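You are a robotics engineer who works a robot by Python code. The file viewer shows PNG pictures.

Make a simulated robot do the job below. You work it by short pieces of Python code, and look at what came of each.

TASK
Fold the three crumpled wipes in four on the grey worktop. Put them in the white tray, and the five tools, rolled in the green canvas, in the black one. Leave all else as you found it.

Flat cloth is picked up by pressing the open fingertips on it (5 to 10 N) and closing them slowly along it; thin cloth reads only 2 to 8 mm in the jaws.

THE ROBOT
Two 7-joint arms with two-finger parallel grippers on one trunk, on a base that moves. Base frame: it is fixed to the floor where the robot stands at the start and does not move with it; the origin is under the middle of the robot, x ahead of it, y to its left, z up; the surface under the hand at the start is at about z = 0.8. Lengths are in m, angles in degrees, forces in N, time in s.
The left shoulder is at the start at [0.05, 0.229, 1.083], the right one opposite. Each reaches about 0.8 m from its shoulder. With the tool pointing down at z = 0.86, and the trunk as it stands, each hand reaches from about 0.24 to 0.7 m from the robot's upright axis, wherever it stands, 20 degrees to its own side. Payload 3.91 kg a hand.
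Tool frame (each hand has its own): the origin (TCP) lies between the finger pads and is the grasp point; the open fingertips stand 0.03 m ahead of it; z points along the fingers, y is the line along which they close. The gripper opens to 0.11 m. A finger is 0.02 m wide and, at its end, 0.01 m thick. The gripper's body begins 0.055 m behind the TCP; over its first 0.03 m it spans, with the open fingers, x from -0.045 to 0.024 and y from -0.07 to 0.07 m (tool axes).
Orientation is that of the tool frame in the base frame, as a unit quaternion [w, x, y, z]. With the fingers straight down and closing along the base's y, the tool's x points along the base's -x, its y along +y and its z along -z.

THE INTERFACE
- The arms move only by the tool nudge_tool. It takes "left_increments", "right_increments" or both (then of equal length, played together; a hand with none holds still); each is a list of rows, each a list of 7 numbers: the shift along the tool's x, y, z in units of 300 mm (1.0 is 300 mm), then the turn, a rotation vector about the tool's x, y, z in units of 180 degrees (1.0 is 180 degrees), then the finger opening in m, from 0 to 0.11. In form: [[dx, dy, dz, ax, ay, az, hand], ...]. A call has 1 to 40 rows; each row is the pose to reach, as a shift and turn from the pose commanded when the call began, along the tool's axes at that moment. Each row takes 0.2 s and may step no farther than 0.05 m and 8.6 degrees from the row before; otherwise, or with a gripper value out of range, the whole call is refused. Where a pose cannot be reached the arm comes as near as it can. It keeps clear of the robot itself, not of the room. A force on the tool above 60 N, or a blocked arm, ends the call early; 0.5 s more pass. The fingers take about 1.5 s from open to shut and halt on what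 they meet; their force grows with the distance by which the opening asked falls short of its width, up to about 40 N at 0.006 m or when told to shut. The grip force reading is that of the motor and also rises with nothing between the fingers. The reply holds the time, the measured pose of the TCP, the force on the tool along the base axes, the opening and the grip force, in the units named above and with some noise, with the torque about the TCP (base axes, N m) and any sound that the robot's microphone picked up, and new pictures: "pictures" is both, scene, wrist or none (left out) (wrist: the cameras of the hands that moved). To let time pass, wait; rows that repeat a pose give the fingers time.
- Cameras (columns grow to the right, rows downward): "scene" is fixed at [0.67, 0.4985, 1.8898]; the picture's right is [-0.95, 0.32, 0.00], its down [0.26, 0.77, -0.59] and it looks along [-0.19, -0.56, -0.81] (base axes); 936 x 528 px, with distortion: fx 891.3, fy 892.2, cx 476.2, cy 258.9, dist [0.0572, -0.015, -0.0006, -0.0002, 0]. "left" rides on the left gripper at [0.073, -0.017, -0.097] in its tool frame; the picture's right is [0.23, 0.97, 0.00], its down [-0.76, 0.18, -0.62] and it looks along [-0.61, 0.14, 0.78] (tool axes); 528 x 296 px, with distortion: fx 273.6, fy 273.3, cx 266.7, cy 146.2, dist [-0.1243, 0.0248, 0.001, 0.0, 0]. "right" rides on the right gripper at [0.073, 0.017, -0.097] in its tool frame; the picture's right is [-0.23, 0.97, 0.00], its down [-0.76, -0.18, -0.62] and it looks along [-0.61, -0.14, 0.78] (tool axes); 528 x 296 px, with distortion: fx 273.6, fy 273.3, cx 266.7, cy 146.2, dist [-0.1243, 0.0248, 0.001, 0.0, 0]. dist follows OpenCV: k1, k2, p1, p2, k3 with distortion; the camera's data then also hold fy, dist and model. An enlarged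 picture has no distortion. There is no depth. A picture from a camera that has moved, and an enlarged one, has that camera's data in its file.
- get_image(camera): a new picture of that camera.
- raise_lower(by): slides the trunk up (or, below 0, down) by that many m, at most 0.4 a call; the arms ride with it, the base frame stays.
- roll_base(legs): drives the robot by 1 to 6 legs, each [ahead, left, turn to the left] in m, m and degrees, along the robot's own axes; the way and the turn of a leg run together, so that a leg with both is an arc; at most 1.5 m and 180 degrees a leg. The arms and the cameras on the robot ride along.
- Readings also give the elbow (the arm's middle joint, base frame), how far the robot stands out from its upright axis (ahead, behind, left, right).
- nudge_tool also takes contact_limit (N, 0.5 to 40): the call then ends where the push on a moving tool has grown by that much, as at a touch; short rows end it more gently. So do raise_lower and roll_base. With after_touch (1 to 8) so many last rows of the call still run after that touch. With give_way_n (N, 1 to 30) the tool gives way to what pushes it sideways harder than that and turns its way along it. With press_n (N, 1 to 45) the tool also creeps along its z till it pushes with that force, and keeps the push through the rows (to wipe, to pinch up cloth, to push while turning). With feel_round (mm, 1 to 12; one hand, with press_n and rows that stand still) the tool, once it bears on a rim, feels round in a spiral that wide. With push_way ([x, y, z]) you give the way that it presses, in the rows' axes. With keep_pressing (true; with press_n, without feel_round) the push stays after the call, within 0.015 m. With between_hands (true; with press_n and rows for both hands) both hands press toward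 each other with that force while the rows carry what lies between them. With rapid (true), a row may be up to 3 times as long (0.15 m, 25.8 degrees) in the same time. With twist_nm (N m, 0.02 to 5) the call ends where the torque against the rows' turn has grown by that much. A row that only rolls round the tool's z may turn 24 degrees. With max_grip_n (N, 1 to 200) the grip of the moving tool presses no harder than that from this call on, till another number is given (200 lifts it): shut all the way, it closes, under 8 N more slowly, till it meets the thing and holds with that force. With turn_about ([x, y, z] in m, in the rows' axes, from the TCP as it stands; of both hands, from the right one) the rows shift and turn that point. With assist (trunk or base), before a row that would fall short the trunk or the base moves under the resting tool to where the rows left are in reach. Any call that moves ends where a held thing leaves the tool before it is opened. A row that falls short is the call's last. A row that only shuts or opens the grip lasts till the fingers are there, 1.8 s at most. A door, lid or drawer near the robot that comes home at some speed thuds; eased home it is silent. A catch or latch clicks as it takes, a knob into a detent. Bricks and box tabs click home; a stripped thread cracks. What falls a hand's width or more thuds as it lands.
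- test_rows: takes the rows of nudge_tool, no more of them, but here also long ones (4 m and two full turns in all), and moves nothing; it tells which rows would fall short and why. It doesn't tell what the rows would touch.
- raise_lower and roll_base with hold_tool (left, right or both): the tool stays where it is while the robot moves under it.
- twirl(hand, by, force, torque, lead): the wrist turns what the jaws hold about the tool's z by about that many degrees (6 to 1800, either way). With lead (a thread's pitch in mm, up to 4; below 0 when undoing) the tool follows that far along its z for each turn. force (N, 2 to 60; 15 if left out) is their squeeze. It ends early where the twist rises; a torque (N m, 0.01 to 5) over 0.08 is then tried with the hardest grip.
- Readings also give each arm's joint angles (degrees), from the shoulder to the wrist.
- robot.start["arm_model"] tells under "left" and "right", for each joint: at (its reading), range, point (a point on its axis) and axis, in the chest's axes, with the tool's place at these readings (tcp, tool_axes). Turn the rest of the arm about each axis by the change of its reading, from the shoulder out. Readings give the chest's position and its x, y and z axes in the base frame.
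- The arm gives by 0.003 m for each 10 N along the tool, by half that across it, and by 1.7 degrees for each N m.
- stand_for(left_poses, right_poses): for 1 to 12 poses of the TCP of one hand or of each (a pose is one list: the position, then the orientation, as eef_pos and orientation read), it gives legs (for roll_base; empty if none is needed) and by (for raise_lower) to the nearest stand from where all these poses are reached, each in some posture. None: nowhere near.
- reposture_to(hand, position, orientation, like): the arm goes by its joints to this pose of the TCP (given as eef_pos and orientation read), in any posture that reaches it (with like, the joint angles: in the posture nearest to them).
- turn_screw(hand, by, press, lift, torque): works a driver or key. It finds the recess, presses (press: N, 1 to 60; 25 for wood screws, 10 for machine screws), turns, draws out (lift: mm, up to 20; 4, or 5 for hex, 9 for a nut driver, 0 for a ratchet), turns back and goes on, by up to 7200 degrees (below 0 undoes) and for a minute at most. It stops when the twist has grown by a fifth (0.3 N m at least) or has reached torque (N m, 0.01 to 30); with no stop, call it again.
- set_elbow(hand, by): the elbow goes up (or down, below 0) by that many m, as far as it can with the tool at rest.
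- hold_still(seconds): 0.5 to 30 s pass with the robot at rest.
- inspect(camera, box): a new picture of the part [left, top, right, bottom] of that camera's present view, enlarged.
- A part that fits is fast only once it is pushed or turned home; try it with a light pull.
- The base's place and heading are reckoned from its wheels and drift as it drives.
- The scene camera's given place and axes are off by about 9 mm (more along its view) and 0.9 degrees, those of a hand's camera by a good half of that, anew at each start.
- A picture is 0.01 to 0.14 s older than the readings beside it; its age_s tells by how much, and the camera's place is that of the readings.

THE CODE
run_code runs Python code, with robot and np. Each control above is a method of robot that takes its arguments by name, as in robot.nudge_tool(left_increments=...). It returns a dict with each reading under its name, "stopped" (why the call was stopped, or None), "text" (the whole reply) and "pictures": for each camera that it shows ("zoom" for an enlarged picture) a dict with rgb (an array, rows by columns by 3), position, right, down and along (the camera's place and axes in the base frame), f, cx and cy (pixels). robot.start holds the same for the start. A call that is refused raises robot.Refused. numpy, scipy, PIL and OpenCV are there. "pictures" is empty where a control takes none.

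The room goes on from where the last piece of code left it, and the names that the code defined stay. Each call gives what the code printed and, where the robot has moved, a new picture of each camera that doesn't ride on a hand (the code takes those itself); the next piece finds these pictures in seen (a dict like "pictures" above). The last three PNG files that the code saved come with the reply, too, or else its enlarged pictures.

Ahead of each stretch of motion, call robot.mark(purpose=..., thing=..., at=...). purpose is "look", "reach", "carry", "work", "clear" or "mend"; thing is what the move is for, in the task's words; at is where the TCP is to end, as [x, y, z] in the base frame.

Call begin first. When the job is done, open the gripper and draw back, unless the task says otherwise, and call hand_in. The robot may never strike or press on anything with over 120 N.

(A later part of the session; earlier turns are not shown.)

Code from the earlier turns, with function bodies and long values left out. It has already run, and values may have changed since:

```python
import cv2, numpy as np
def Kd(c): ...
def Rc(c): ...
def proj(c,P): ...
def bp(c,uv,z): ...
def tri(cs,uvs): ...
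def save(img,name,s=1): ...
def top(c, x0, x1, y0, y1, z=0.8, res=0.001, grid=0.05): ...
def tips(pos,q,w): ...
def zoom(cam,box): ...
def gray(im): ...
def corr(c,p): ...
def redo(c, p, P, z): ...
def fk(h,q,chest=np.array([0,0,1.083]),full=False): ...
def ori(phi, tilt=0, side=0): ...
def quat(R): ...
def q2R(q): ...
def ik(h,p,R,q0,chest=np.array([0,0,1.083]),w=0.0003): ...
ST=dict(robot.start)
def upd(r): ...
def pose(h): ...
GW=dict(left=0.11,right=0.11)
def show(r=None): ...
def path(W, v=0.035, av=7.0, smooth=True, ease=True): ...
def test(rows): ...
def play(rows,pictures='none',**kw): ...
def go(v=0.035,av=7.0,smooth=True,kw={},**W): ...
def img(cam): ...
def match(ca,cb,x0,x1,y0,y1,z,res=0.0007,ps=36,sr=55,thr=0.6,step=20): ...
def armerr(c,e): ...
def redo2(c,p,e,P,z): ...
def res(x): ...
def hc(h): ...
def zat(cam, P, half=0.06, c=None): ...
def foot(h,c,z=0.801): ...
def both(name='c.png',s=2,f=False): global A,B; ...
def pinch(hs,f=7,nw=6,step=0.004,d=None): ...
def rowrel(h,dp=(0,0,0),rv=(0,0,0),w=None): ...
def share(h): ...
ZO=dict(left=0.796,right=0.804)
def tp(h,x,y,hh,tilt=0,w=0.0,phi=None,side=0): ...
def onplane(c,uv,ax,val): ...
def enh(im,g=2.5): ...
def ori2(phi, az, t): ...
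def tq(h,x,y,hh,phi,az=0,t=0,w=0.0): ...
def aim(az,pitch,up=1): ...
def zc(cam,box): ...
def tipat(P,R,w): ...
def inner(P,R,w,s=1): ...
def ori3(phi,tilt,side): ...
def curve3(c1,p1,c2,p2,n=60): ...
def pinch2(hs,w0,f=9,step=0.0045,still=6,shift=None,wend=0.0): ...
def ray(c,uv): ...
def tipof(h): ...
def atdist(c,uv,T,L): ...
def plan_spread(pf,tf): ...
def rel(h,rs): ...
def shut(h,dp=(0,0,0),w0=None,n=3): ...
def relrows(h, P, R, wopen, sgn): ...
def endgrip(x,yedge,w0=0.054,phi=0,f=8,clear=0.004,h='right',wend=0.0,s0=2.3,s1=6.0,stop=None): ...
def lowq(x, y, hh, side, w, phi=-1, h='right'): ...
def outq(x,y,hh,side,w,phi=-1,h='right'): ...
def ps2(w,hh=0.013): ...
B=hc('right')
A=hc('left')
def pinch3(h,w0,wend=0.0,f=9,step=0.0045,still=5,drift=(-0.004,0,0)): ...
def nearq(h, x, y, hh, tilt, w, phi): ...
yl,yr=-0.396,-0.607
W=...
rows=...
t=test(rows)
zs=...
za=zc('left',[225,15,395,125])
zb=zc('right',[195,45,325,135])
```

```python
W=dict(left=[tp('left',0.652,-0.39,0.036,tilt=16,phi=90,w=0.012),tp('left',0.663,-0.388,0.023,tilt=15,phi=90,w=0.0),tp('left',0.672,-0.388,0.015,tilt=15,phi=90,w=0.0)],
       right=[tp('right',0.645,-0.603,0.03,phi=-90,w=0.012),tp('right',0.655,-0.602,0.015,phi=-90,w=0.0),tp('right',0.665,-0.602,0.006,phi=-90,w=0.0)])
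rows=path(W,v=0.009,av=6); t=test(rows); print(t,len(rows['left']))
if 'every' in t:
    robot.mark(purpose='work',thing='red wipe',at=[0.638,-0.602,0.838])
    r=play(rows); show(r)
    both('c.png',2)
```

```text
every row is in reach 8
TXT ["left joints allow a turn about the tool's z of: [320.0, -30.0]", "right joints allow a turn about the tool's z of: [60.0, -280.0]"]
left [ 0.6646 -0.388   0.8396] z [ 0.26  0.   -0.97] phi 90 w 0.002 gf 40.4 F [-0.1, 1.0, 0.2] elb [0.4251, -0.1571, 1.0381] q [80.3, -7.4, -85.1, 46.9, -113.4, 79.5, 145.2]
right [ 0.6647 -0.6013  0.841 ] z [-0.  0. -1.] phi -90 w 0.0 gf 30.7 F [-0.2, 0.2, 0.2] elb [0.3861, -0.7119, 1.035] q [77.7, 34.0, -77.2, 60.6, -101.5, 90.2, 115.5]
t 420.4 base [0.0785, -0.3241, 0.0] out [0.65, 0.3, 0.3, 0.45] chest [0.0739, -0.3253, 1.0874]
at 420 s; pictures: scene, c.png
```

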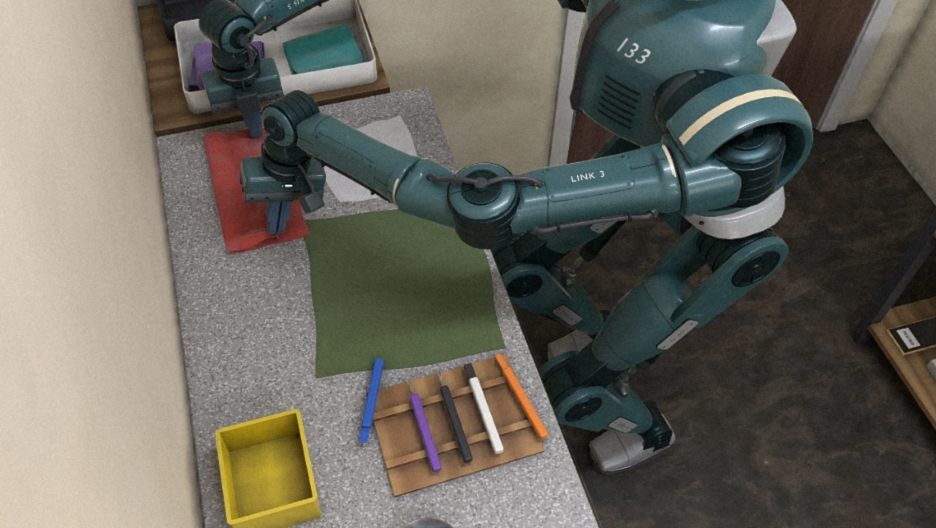

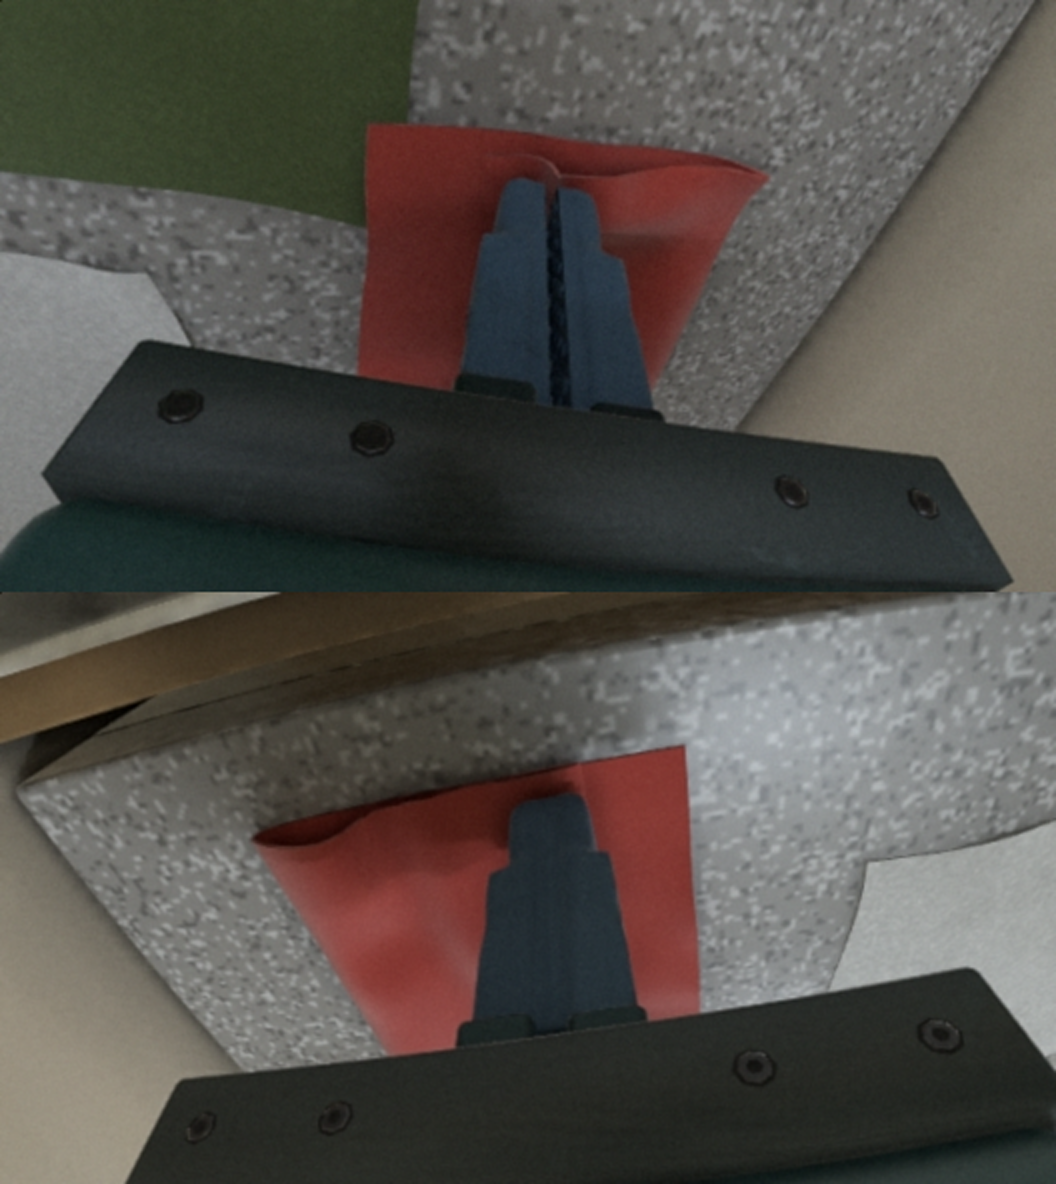

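```python
a={}
for h,dx in (('left',-0.026),('right',-0.027)):
    a[h+'_increments']=[rowrel(h,dp=(0,0,-0.001))]*2+[rowrel(h,dp=(dx*k,0.001*k*(h=='left'),-0.001)) for k in (0.08,0.25,0.45,0.65,0.85,1.0)]
r=upd(robot.nudge_tool(pictures='none',press_n=3,**a)); show(r)
both('c.png',2)
```

```text
TXT ["left joints allow a turn about the tool's z of: [320.0, -20.0]", "right joints allow a turn about the tool's z of: [50.0, -290.0]"]
left [ 0.6398 -0.3874  0.8355] z [ 0.26  0.   -0.97] phi 90 w 0.002 gf 40.0 F [1.1, 0.1, 5.9] elb [0.4271, -0.1361, 1.0321] q [79.4, -3.5, -86.1, 57.4, -114.8, 81.0, 151.8]
right [ 0.6386 -0.6015  0.8384] z [ 0.  0. -1.] phi -90 w 0.0 gf 31.1 F [0.7, 0.2, 4.0] elb [0.369, -0.7351, 1.031] q [76.0, 39.1, -77.0, 70.5, -101.5, 90.2, 120.3]
t 422.4 base [0.0785, -0.3241, 0.0] out [0.62, 0.3, 0.3, 0.48] chest [0.0733, -0.325, 1.0876]
at 422 s; pictures: scene, c.png
```

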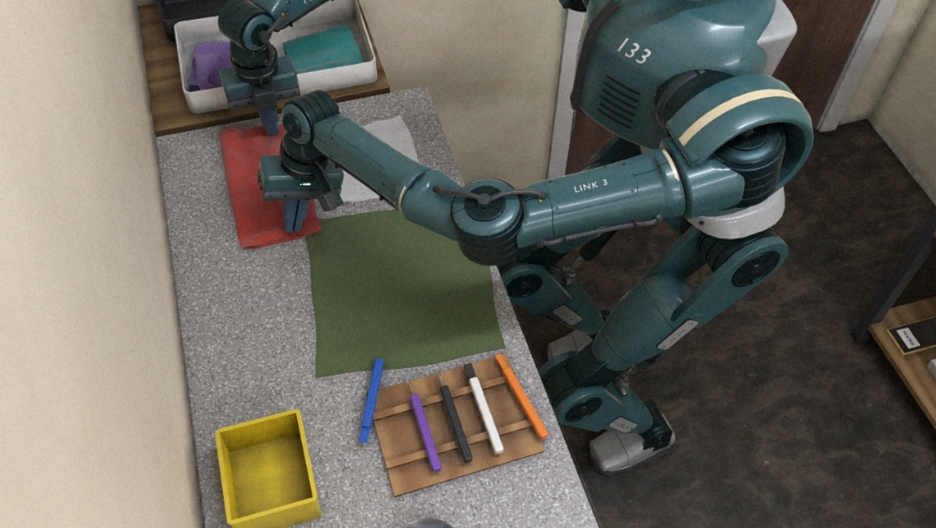

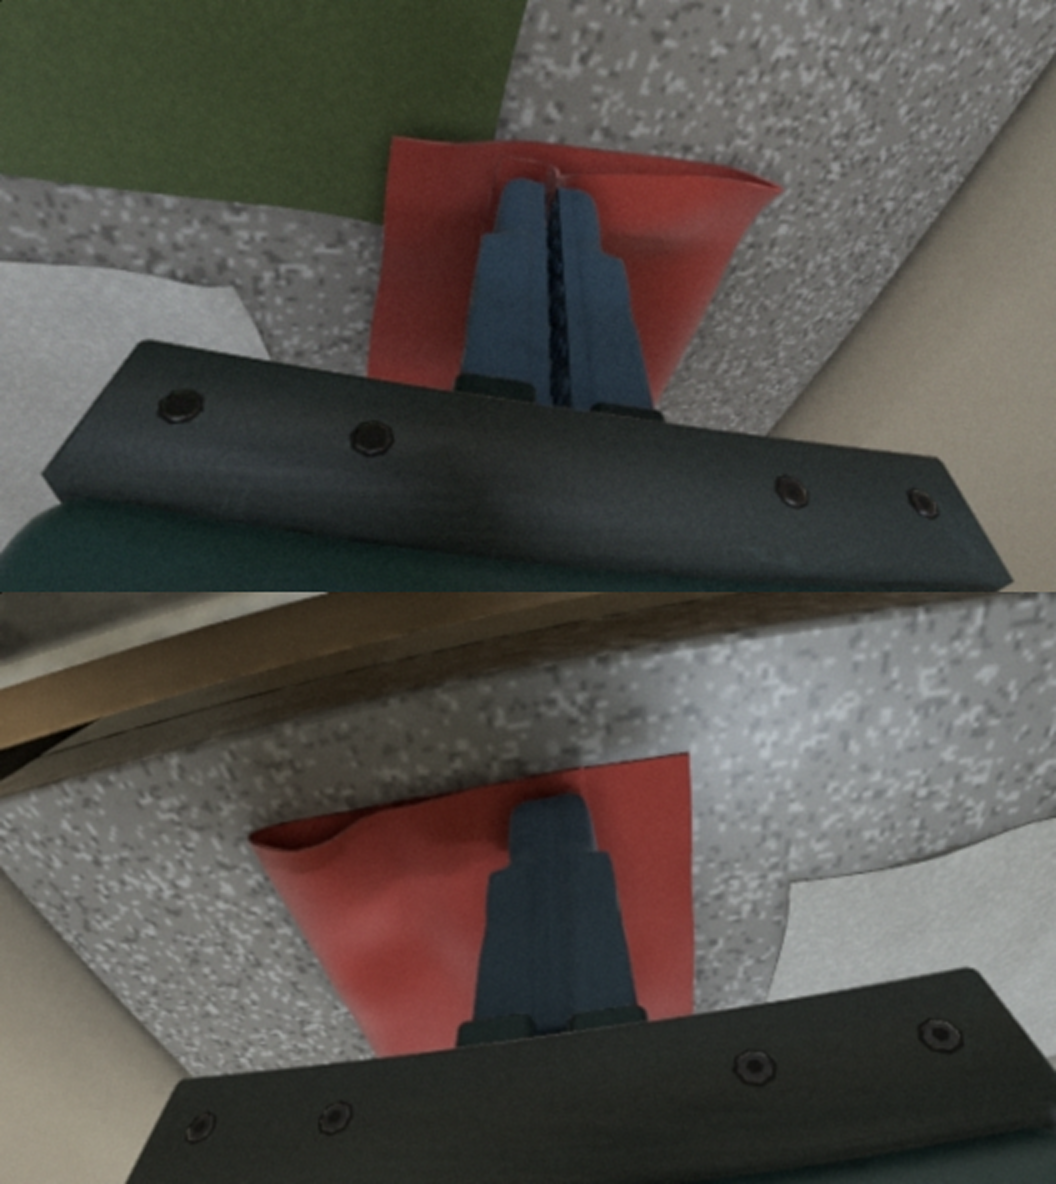

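```python
print('bottom L',bp(A,(392/2,137/2),0.803),'top L',bp(A,(497/2,158/2),0.804),'crease L',bp(A,(781/2,187/2),0.806))
print('bottom R',bp(B,(688/2,160/2),0.802),'top R',bp(B,(584/2,176/2),0.803),'crease R',bp(B,(249/2,244/2),0.812))
xb=bp(B,(688/2,160/2),0.802)[0][0]
xn=xb+0.004
pl=pose('left')
W=dict(right=[tp('right',0.636,-0.602,0.016,phi=-90,w=0.012),nearq('right',xn+0.002,-0.602,0.014,0,0.032,-90),nearq('right',xn,-0.602,0.005,1.5,0.034,-90)],
       left=[(pl[0]+np.array([0,0,0.004]),pl[1],0),(pl[0]+np.array([0,0,0.007]),pl[1],0),(pl[0]+np.array([0,0,0.008]),pl[1],0)])
robot.mark(purpose='work',thing='red wipe',at=[float(a) for a in W['right'][-1][0]])
go(v=0.009,**W)
ws=[0.034]*3+[0.029,0.024,0.019,0.015,0.011]
rows=dict(right=[nearq('right',xn,-0.602,0.005,np.interp(w,[0.011,0.034],[3,1.5]),w,-90) for w in ws])
r=play(rows,press_n=4); show(r)
both('c.png',2)
```

```text
bottom L [[ 0.6071 -0.3695  0.803 ]] top L [[ 0.6329 -0.3724  0.804 ]] crease L [[ 0.7222 -0.372   0.806 ]]
bottom R [[ 0.5997 -0.6129  0.802 ]] top R [[ 0.6272 -0.6148  0.803 ]] crease R [[ 0.7198 -0.621   0.812 ]]
TXT ["left joints allow a turn about the tool's z of: [320.0, -20.0]", "right joints allow a turn about the tool's z of: [50.0, -290.0]"]
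left [ 0.6395 -0.387   0.8404] z [ 0.26  0.   -0.97] phi 90 w 0.002 gf 40.0 F [-0.1, 0.2, 0.0] elb [0.4278, -0.135, 1.0349] q [79.9, -3.4, -85.7, 57.6, -114.2, 81.7, 151.6]
right [ 0.6195 -0.6024  0.8393] z [ 0.02 -0.01 -1.  ] phi -90 w 0.0336 gf 0.0 F [0.1, 0.2, 0.3] elb [0.3549, -0.7531, 1.03] q [75.0, 43.1, -76.8, 78.6, -102.3, 89.7, 123.9]
t 423.9 base [0.0785, -0.3241, 0.0] out [0.61, 0.3, 0.3, 0.49] chest [0.0738, -0.3252, 1.0876]
TXT ["right joints allow a turn about the tool's z of: [40.0, -300.0]"]
left [ 0.6394 -0.387   0.8404] z [ 0.26  0.   -0.97] phi 90 w 0.002 gf 39.9 F [-0.2, 0.2, 0.2] elb [0.4278, -0.135, 1.0349] q [79.8, -3.4, -85.7, 57.6, -114.2, 81.7, 151.6]
right [ 0.6086 -0.6011  0.8379] z [ 0.06  0.   -1.  ] phi -90 w 0.009 gf 2.1 F [0.9, 0.7, 4.2] elb [0.345, -0.7641, 1.0281] q [73.9, 45.9, -76.5, 83.7, -103.0, 88.0, 126.3]
t 425.8 base [0.0785, -0.3241, 0.0] out [0.61, 0.3, 0.3, 0.5] chest [0.0736, -0.3251, 1.0876]
at 426 s; pictures: scene, c.png
```

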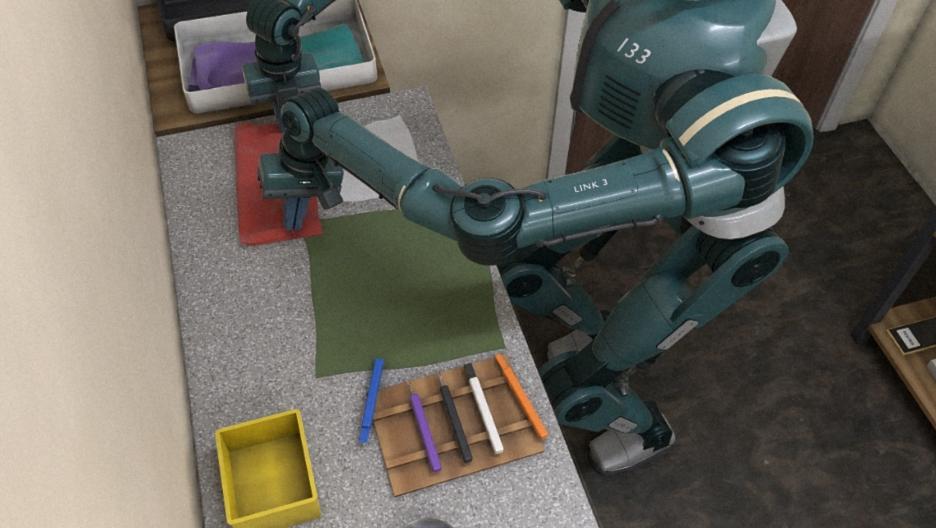

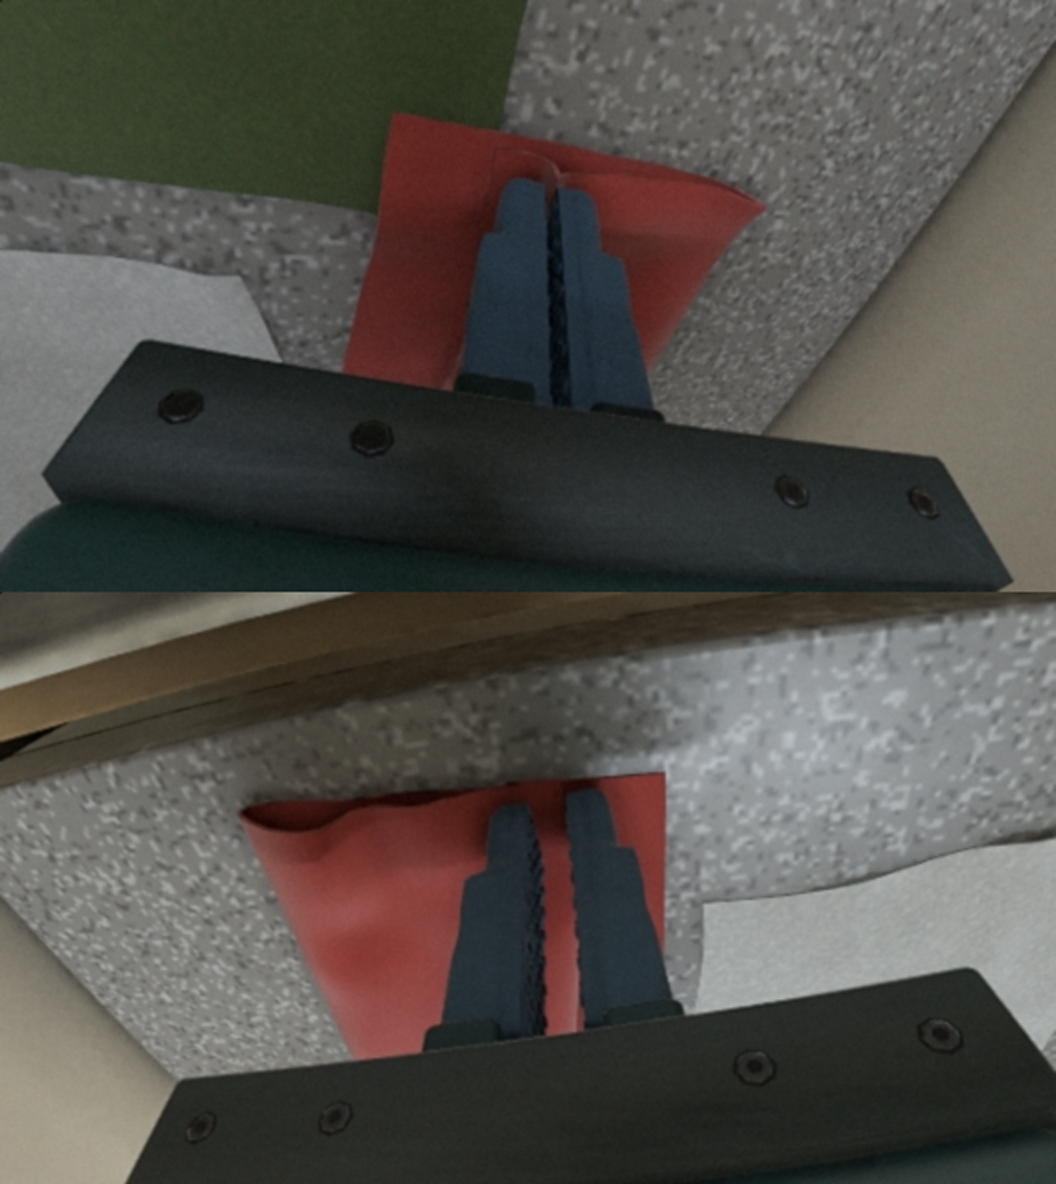

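```python
print('bottom L',bp(A,(394/2,114/2),0.803),'top L',bp(A,(497/2,150/2),0.805))
pl=pose('left'); pr=pose('right')
W=dict(left=[(pl[0]+np.array([0,0,0.004]),pl[1],0),(pl[0]+np.array([-0.008,0.003,0.016]),pl[1],0),(pl[0]+np.array([-0.026,0.009,0.008]),ori(88,15),0)],
       right=[(pr[0]+np.array([0,0,0.018]),pr[1],0.014),tp('right',0.615,-0.603,0.04,phi=-80,w=0.022),tp('right',0.625,-0.605,0.06,phi=-68,w=0.03)])
robot.mark(purpose='work',thing='red wipe',at=[float(a) for a in W['left'][-1][0]])
go(v=0.012,av=4,**W)
both('c.png',2)
zs=zc('scene',[170,80,370,260]); save(zs['rgb'],'z.png')
```

```text
bottom L [[ 0.6068 -0.3654  0.803 ]] top L [[ 0.6329 -0.3716  0.805 ]]
TXT ["left joints allow a turn about the tool's z of: [330.0, -20.0]", "right joints allow a turn about the tool's z of: [70.0, -270.0]"]
left [ 0.6137 -0.3779  0.8487] z [ 0.26 -0.01 -0.97] phi 88 w 0.002 gf 39.9 F [0.0, 0.7, 0.5] elb [0.4299, -0.108, 1.0349] q [80.0, 1.7, -85.7, 69.2, -114.4, 84.1, 155.9]
right [ 0.6236 -0.606   0.8924] z [-0.  0. -1.] phi -68 w 0.0299 gf 0.2 F [-0.2, 0.4, 0.2] elb [0.3619, -0.7502, 1.0528] q [80.6, 42.6, -75.5, 76.7, -98.5, 96.2, 100.8]
t 428.2 base [0.0785, -0.3241, 0.0] out [0.61, 0.3, 0.3, 0.49] chest [0.0738, -0.3252, 1.0876]
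at 428 s; pictures: scene, c.png, z.png
```

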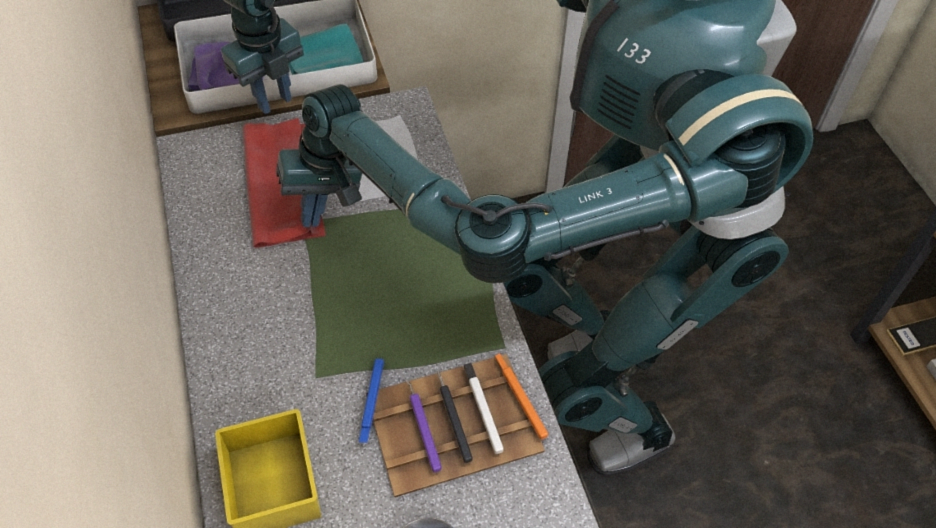

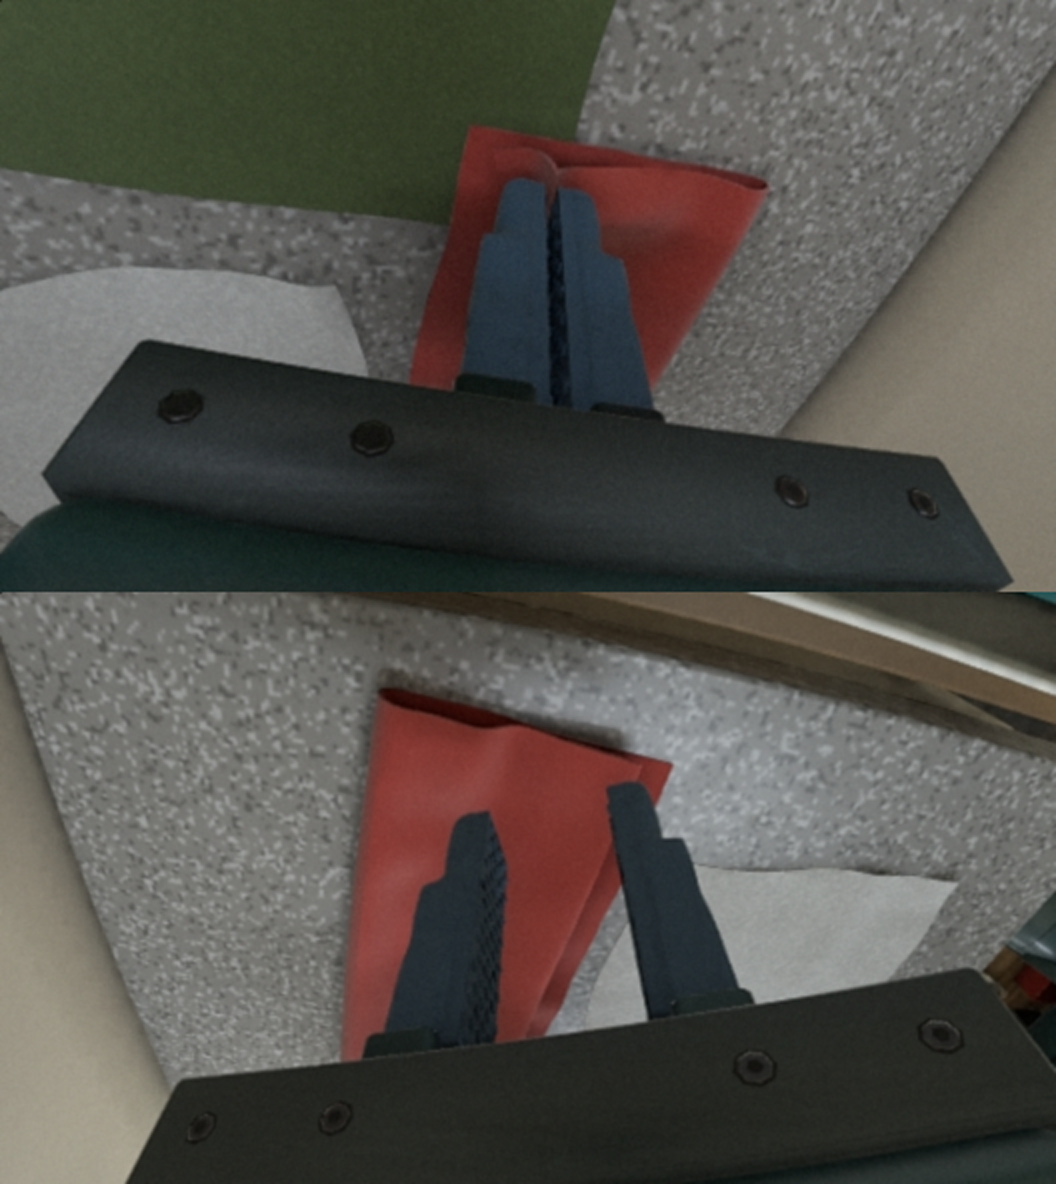

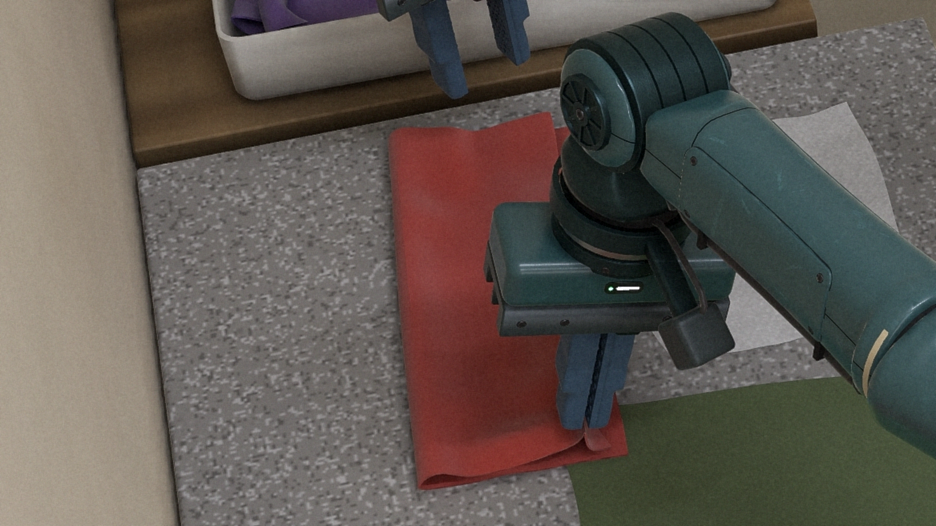

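```python
def farq(h,x,y,hh,tilt,w,phi):
    R=ori(phi,tilt); e=R[:,1]*np.sign(R[0,1]); return tipat(np.array([x,y,ZO[h]+hh])-e*max(w,0.002)/2,R,w)
print(tipof('left'))
rows=dict(left=[farq('left',x,-0.379,h,t,w,86) for x,h,t,w in [(0.620,0.023,14,0),(0.617,0.022,12,0),(0.617,0.023,9,0.014),(0.617,0.03,5,0.018),(0.613,0.034,2,0.018),(0.611,0.028,0,0.018),(0.611,0.018,-1,0.018),(0.611,0.009,-1,0.018),(0.611,0.0035,-1,0.018),(0.611,0.002,-1,0.018)]])
t=test(rows); print(t)
if 'every' in t:
    robot.mark(purpose='work',thing='red wipe',at=[float(a) for a in rows['left'][-1][0]])
    r=play(rows); show(r)
    A=hc('left'); save(A['rgb'],'a.png',2)
    W=dict(left=[farq('left',0.609,-0.377,0.03,0,0.018,86),tp('left',0.575,-0.31,0.085,phi=60,w=0.03),tp('left',0.53,-0.18,0.11,phi=30,w=0.04)],
           right=[tp('right',0.628,-0.603,0.06,phi=-58,w=0.034),tp('right',0.633,-0.60,0.06,phi=-32,w=0.044),tp('right',0.637,-0.597,0.055,phi=-4,w=0.054)])
    robot.mark(purpose='reach',thing='red wipe',at=[float(a) for a in W['right'][-1][0]])
    go(v=0.032,av=7,**W)
    B=hc('right'); save(foot('right',B),'c.png',2)
    zs=zc('scene',[190,80,380,260]); save(top(zs,0.54,0.76,-0.68,-0.34,0.803,0.0004,0.02),'z.png')
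```

```text
[ 0.6215 -0.3781  0.8197]
every row is in reach
TXT ["left joints allow a turn about the tool's z of: [310.0, -30.0]"]
left [ 0.6026 -0.3791  0.8311] z [-0.01  0.   -1.  ] phi 86 w 0.018 gf 0.1 F [-0.9, 0.5, 6.5] elb [0.426, -0.138, 1.028] q [78.4, -3.9, -82.8, 53.8, -103.6, 90.1, 143.0]
right [ 0.6232 -0.6059  0.8926] z [-0.  0. -1.] phi -68 w 0.0299 gf 0.1 F [-0.2, 0.4, 0.4] elb [0.3619, -0.751, 1.0531] q [80.6, 42.6, -75.5, 76.7, -98.5, 96.2, 100.8]
t 430.5 base [0.0785, -0.3241, 0.0] out [0.61, 0.3, 0.3, 0.49] chest [0.0733, -0.3251, 1.0877]
TXT ["left joints allow a turn about the tool's z of: [260.0, -80.0]", "right joints allow a turn about the tool's z of: [140.0, -200.0]"]
left [ 0.53   -0.1788  0.9329] z [-0.01 -0.   -1.  ] phi 30 w 0.0403 gf 0.1 F [-0.1, 0.8, 0.6] elb [0.3821, 0.0762, 1.0649] q [83.9, 37.5, -75.7, 101.6, -92.2, 101.3, 93.3]
right [ 0.6376 -0.5968  0.8898] z [-0. -0. -1.] phi -4 w 0.0539 gf 0.1 F [-0.1, 0.3, 0.2] elb [0.3729, -0.7359, 1.0571] q [82.2, 39.3, -77.9, 72.1, -98.0, 95.1, 35.5]
t 433.1 base [0.0785, -0.3241, 0.0] out [0.66, 0.3, 0.47, 0.48] chest [0.0738, -0.3252, 1.0876]
at 433 s; pictures: scene, a.png, c.png, z.png
```

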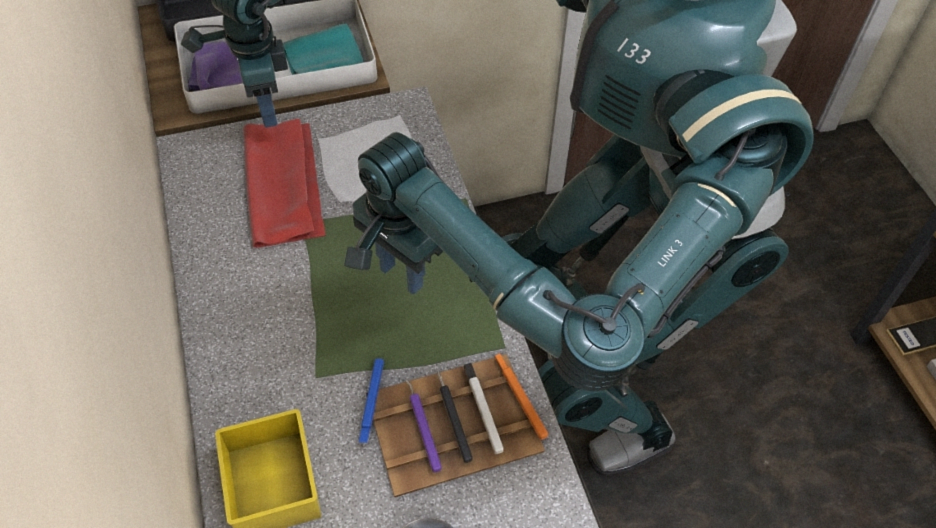

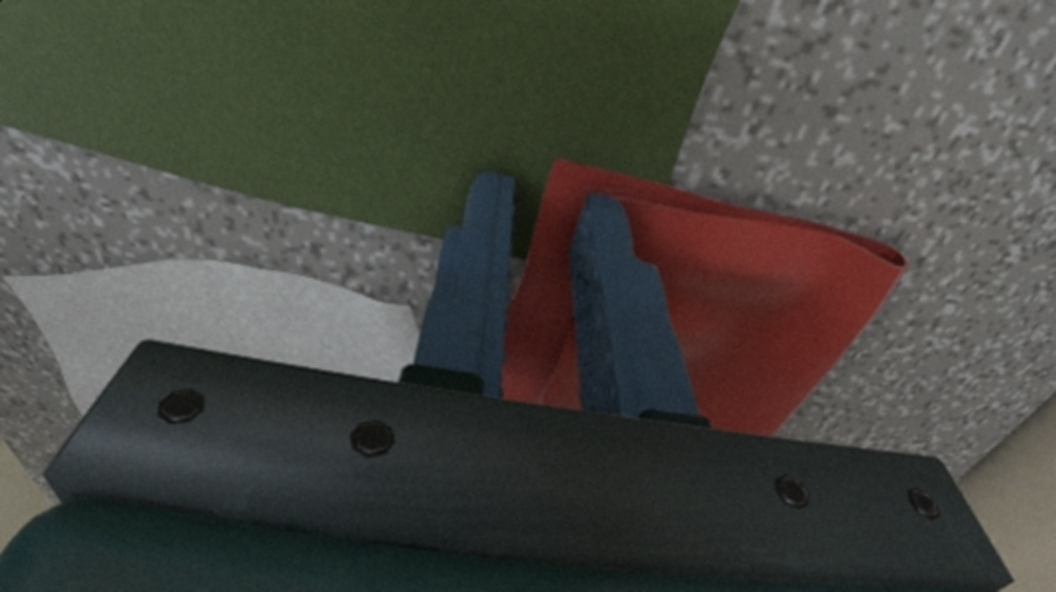

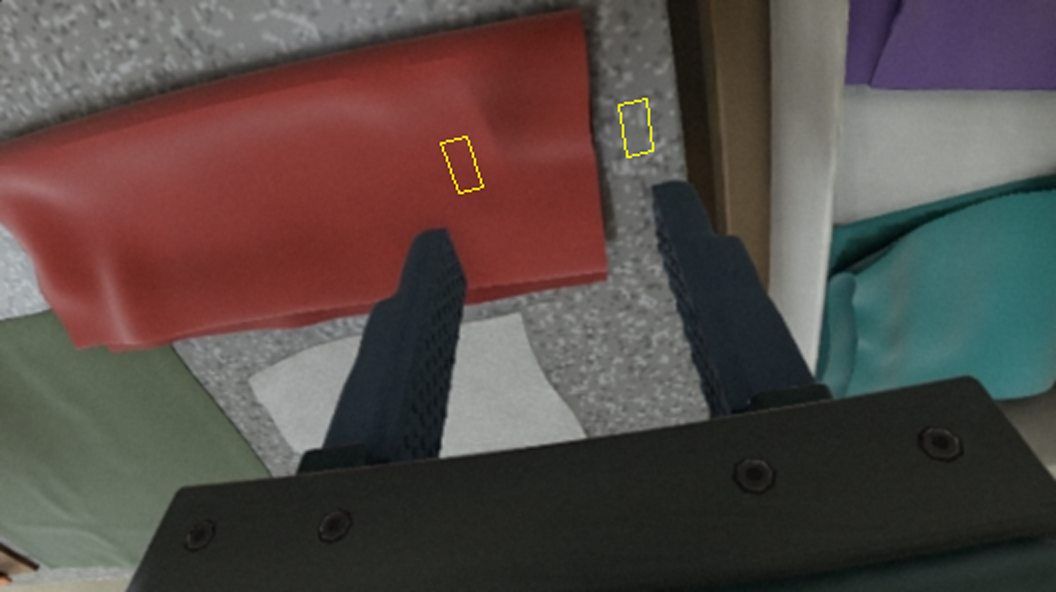

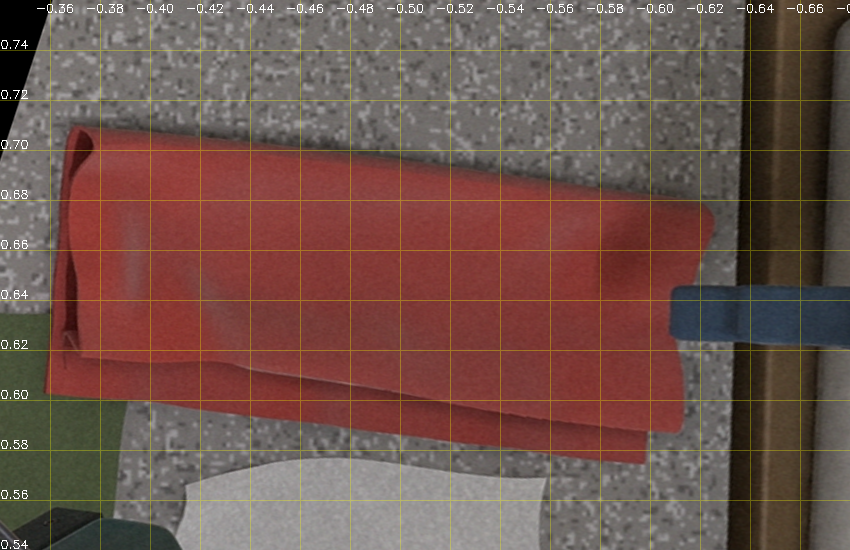

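```python
zs2=zc('scene',[240,205,335,260]); save(enh(zs2['rgb'],1.3),'z.png')
za=zat('left',[0.65,-0.39,0.81],0.05); save(enh(za['rgb'],1.3),'za.png',2)
print(bp(B,[(606/2,280/2),(604/2,272/2),(580/2,9/2),(590/2,140/2),(75/2,347/2)],0.803), bp(B,(580/2,9/2),0.815))
save(top(B,0.55,0.72,-0.66,-0.48,0.803,0.00025,0.01),'t.png')
```

```text
[[ 0.5744 -0.6041  0.803 ]
 [ 0.5787 -0.6042  0.803 ]
 [ 0.68   -0.6195  0.803 ]
 [ 0.6367 -0.6121  0.803 ]
 [ 0.611  -0.338   0.803 ]] [[ 0.6823 -0.6192  0.815 ]]
at 433 s; pictures: z.png, za.png, t.png
```

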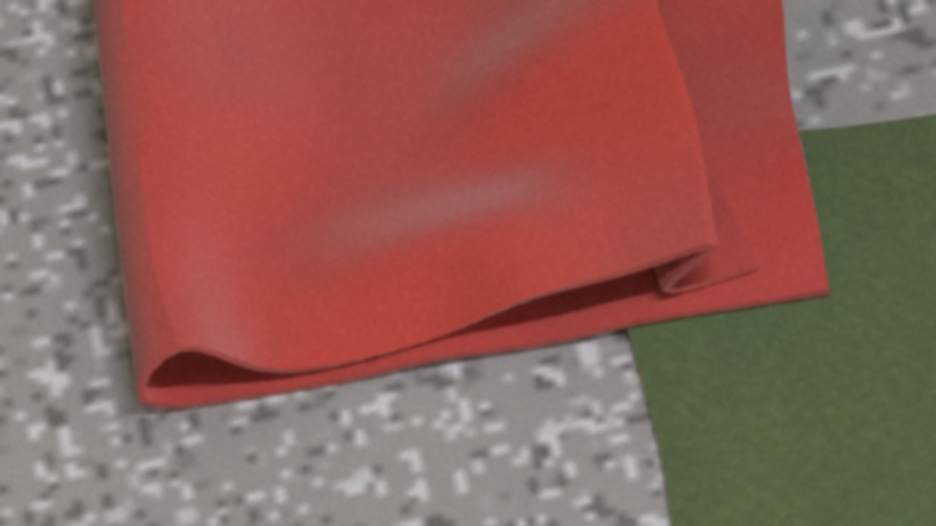

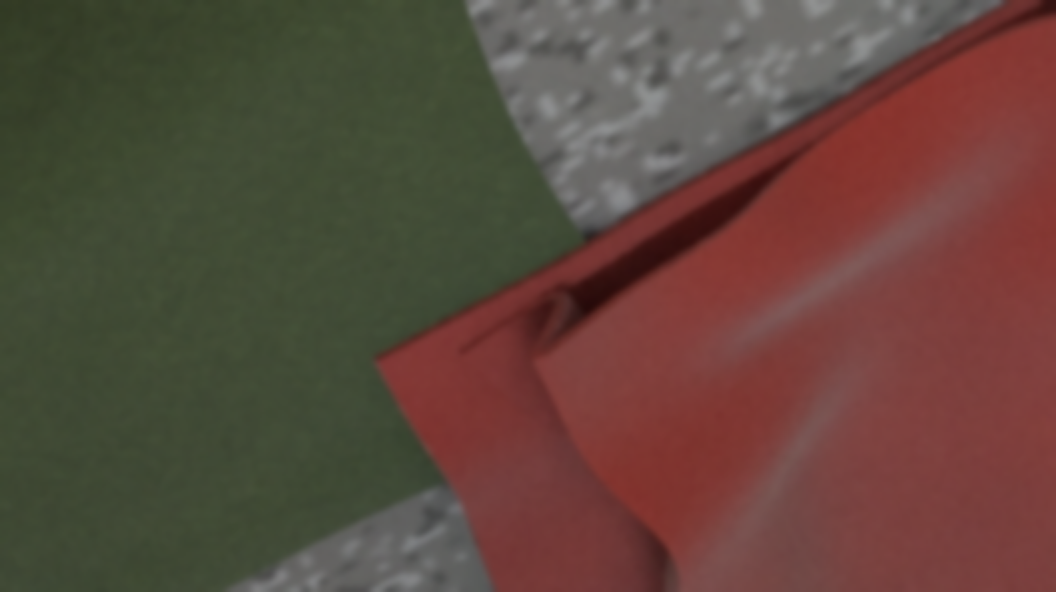

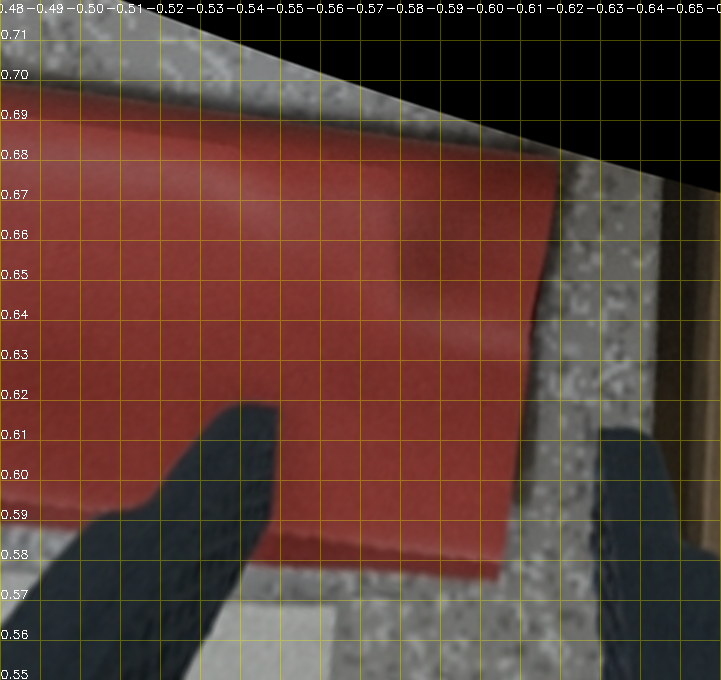

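```python
def axq(P2,hh,s,w,phi,ref='in',h='right'):
    # P2: xy of the +y ('in') finger's pad tip, or of the middle ('mid'); lean s toward the strip's axis
    R=ori2(phi,90+phi,s); e=R[:,1]*np.sign(R[1,1]); k={'in':-0.5,'mid':0,'out':0.5}[ref]
    return tipat(np.array([P2[0],P2[1],ZO[h]+hh])+e*w*k,R,w)
PHI=-7; ax=np.array([-np.sin(np.radians(PHI)),np.cos(np.radians(PHI))]); E0=np.array([0.633,-0.6125]); Pin=E0+0.049*ax
def ps(w,hh): return axq(Pin,hh,np.interp(w,[0,0.015,0.03,0.054],[6.5,5.2,3.7,2.7]),w,PHI)
W=dict(right=[ps(0.054,0.03),ps(0.054,0.009)])
robot.mark(purpose='reach',thing='red wipe',at=[float(a) for a in W['right'][-1][0]])
go(v=0.022,**W)
B=hc('right'); save(foot('right',B),'b.png',2)
rows=dict(right=[ps(0.054,0.009)]*5+[ps(w,0.009) for w in np.arange(0.0495,0.016,-0.0045)])
r=play(rows,press_n=8); show(r)
B=hc('right'); save(B['rgb'],'c.png',2)
zs=zc('scene',[200,90,360,190]); save(zs['rgb'],'z.png')
```

```text
TXT ["right joints allow a turn about the tool's z of: [130.0, -210.0]"]
left [ 0.5302 -0.1792  0.933 ] z [-0.01 -0.   -1.  ] phi 30 w 0.0403 gf 0.1 F [0.0, 0.7, 0.2] elb [0.3821, 0.0762, 1.0649] q [83.9, 37.3, -75.7, 101.5, -92.2, 101.3, 93.5]
right [ 0.6356 -0.592   0.8428] z [ 0.01  0.05 -1.  ] phi -7 w 0.0539 gf 0.0 F [-0.2, 0.1, 0.4] elb [0.3671, -0.7388, 1.0341] q [76.7, 40.0, -77.7, 72.3, -98.4, 88.6, 38.0]
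t 434.2 base [0.0785, -0.3241, 0.0] out [0.66, 0.3, 0.47, 0.48] chest [0.0738, -0.3252, 1.0876]
TXT ["right joints allow a turn about the tool's z of: [130.0, -210.0]"]
left [ 0.5297 -0.1793  0.9332] z [-0.01 -0.   -1.  ] phi 30 w 0.0403 gf 0.0 F [-0.1, 0.3, 0.0] elb [0.3821, 0.0762, 1.0649] q [83.9, 37.3, -75.8, 101.5, -92.2, 101.3, 93.5]
right [ 0.6381 -0.5766  0.8363] z [ 0.01  0.08 -1.  ] phi -7 w 0.0174 gf 1.7 F [-0.6, -4.4, 8.1] elb [0.371, -0.733, 1.0289] q [75.8, 38.5, -77.3, 71.6, -98.2, 87.0, 38.6]
t 437.2 base [0.0785, -0.3241, 0.0] out [0.66, 0.3, 0.47, 0.47] chest [0.0732, -0.3252, 1.0876]
at 437 s; pictures: scene, b.png, c.png, z.png
```

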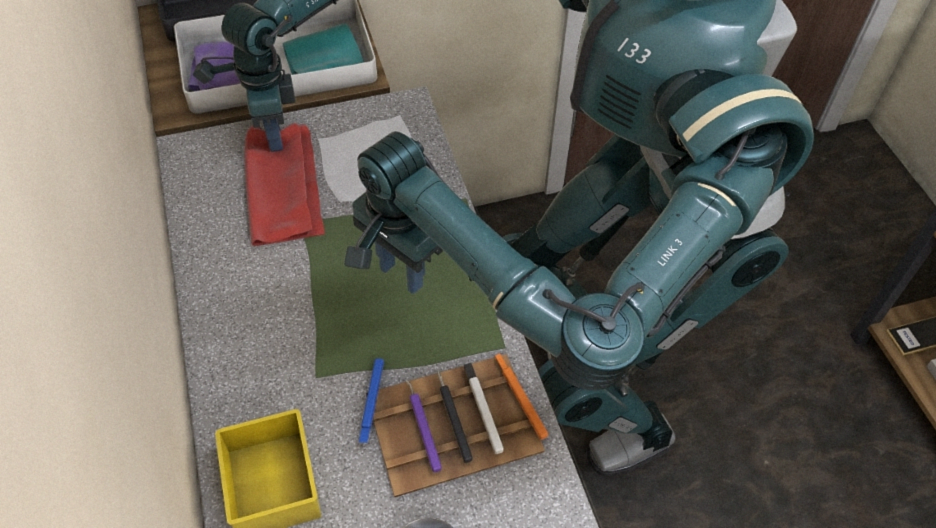

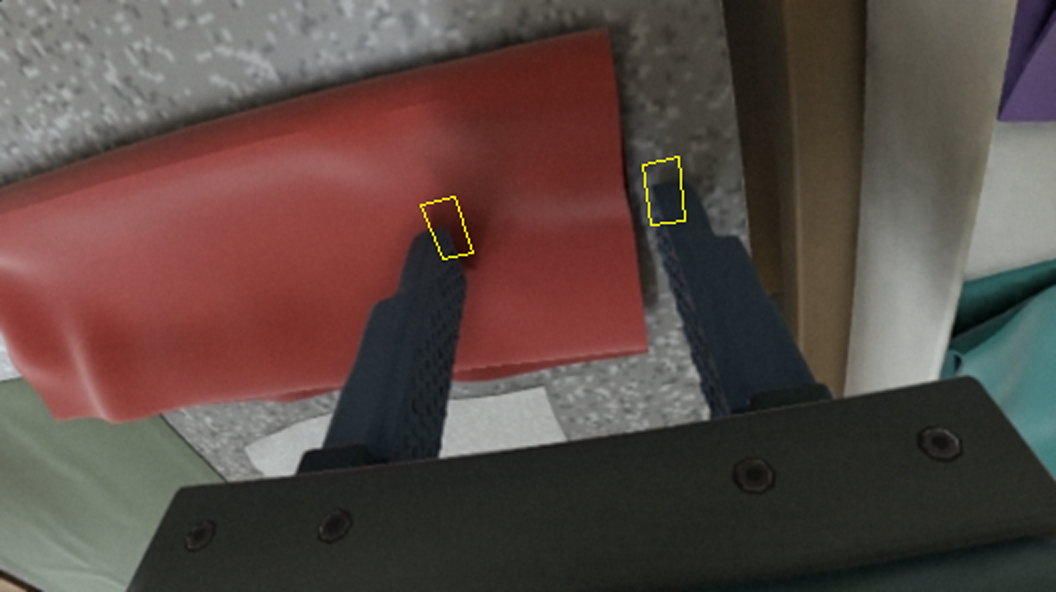

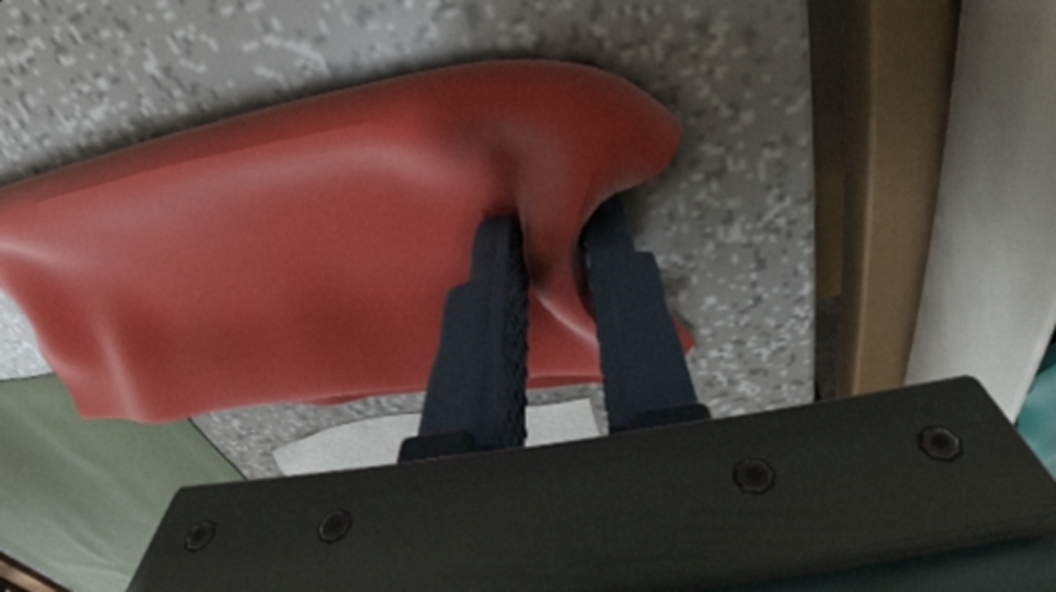

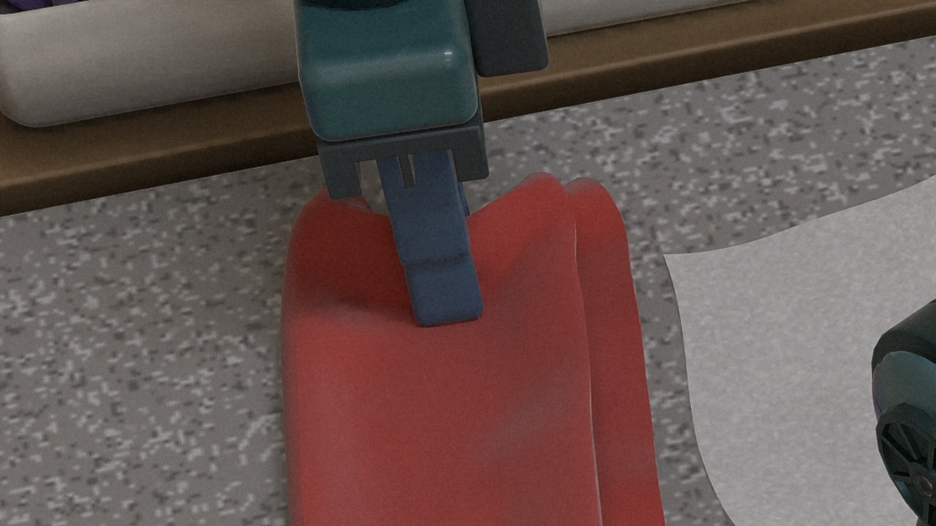

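```python
p,R=pose('right'); e=R[:,1]*np.sign(R[1,1])
rows=[rowrel('right',dp=e*(0.018-w)/2 if w>0 else e*0.007,w=w) for w in (0.0135,0.009,0.0,0.0)]
r=upd(robot.nudge_tool(right_increments=rows,pictures='none',press_n=6)); GW['right']=0; show(r)
pts=[(0.057,0.035,0),(0.09,0.062,-13),(0.131,0.066,-27),(0.17,0.048,-39),(0.196,0.027,-45)]
W=dict(right=[axq(E0+s*ax,h,t,0.0,PHI,'mid') for s,h,t in pts])
rows=path(W,v=0.02,av=6); t=test(rows); print(t)
if 'every' in t and ST['right_grip_width']>0.003:
    robot.mark(purpose='work',thing='red wipe',at=[float(a) for a in W['right'][-1][0]])
    r=play(rows); show(r)
B=hc('right'); save(B['rgb'],'c.png',2)
zs=zc('scene',[190,130,370,270]); save(zs['rgb'],'z.png')
```

```text
TXT ["right joints allow a turn about the tool's z of: [130.0, -210.0]"]
left [ 0.5299 -0.179   0.9332] z [-0.01 -0.   -1.  ] phi 30 w 0.0403 gf 0.0 F [-0.1, 0.3, 0.1] elb [0.3821, 0.0762, 1.0649] q [83.9, 37.3, -75.7, 101.5, -92.2, 101.3, 93.5]
right [ 0.639  -0.5683  0.8367] z [ 0.01  0.08 -1.  ] phi -7 w 0.0032 gf 40.1 F [-0.1, -1.2, 5.7] elb [0.3731, -0.7291, 1.029] q [75.8, 37.8, -77.3, 71.8, -98.3, 86.9, 39.1]
t 438.2 base [0.0785, -0.3241, 0.0] out [0.66, 0.3, 0.47, 0.47] chest [0.0734, -0.3251, 1.0876]
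right hand would fall short: row 11, 12, 13 (row 11: joint 2 at its end (1 is at the shoulder); short by 0.003 m and 0.0 degrees; no clear posture reaches the last pose from here; it does with the base 0.1 m ahead and 0.0 to the left; it does with the tool turned by [19.0, -18.0, 15.0] degrees about the base axes; with assist the robot looks for a place from which the rows are in reach)
at 438 s; pictures: scene, c.png, z.png
```

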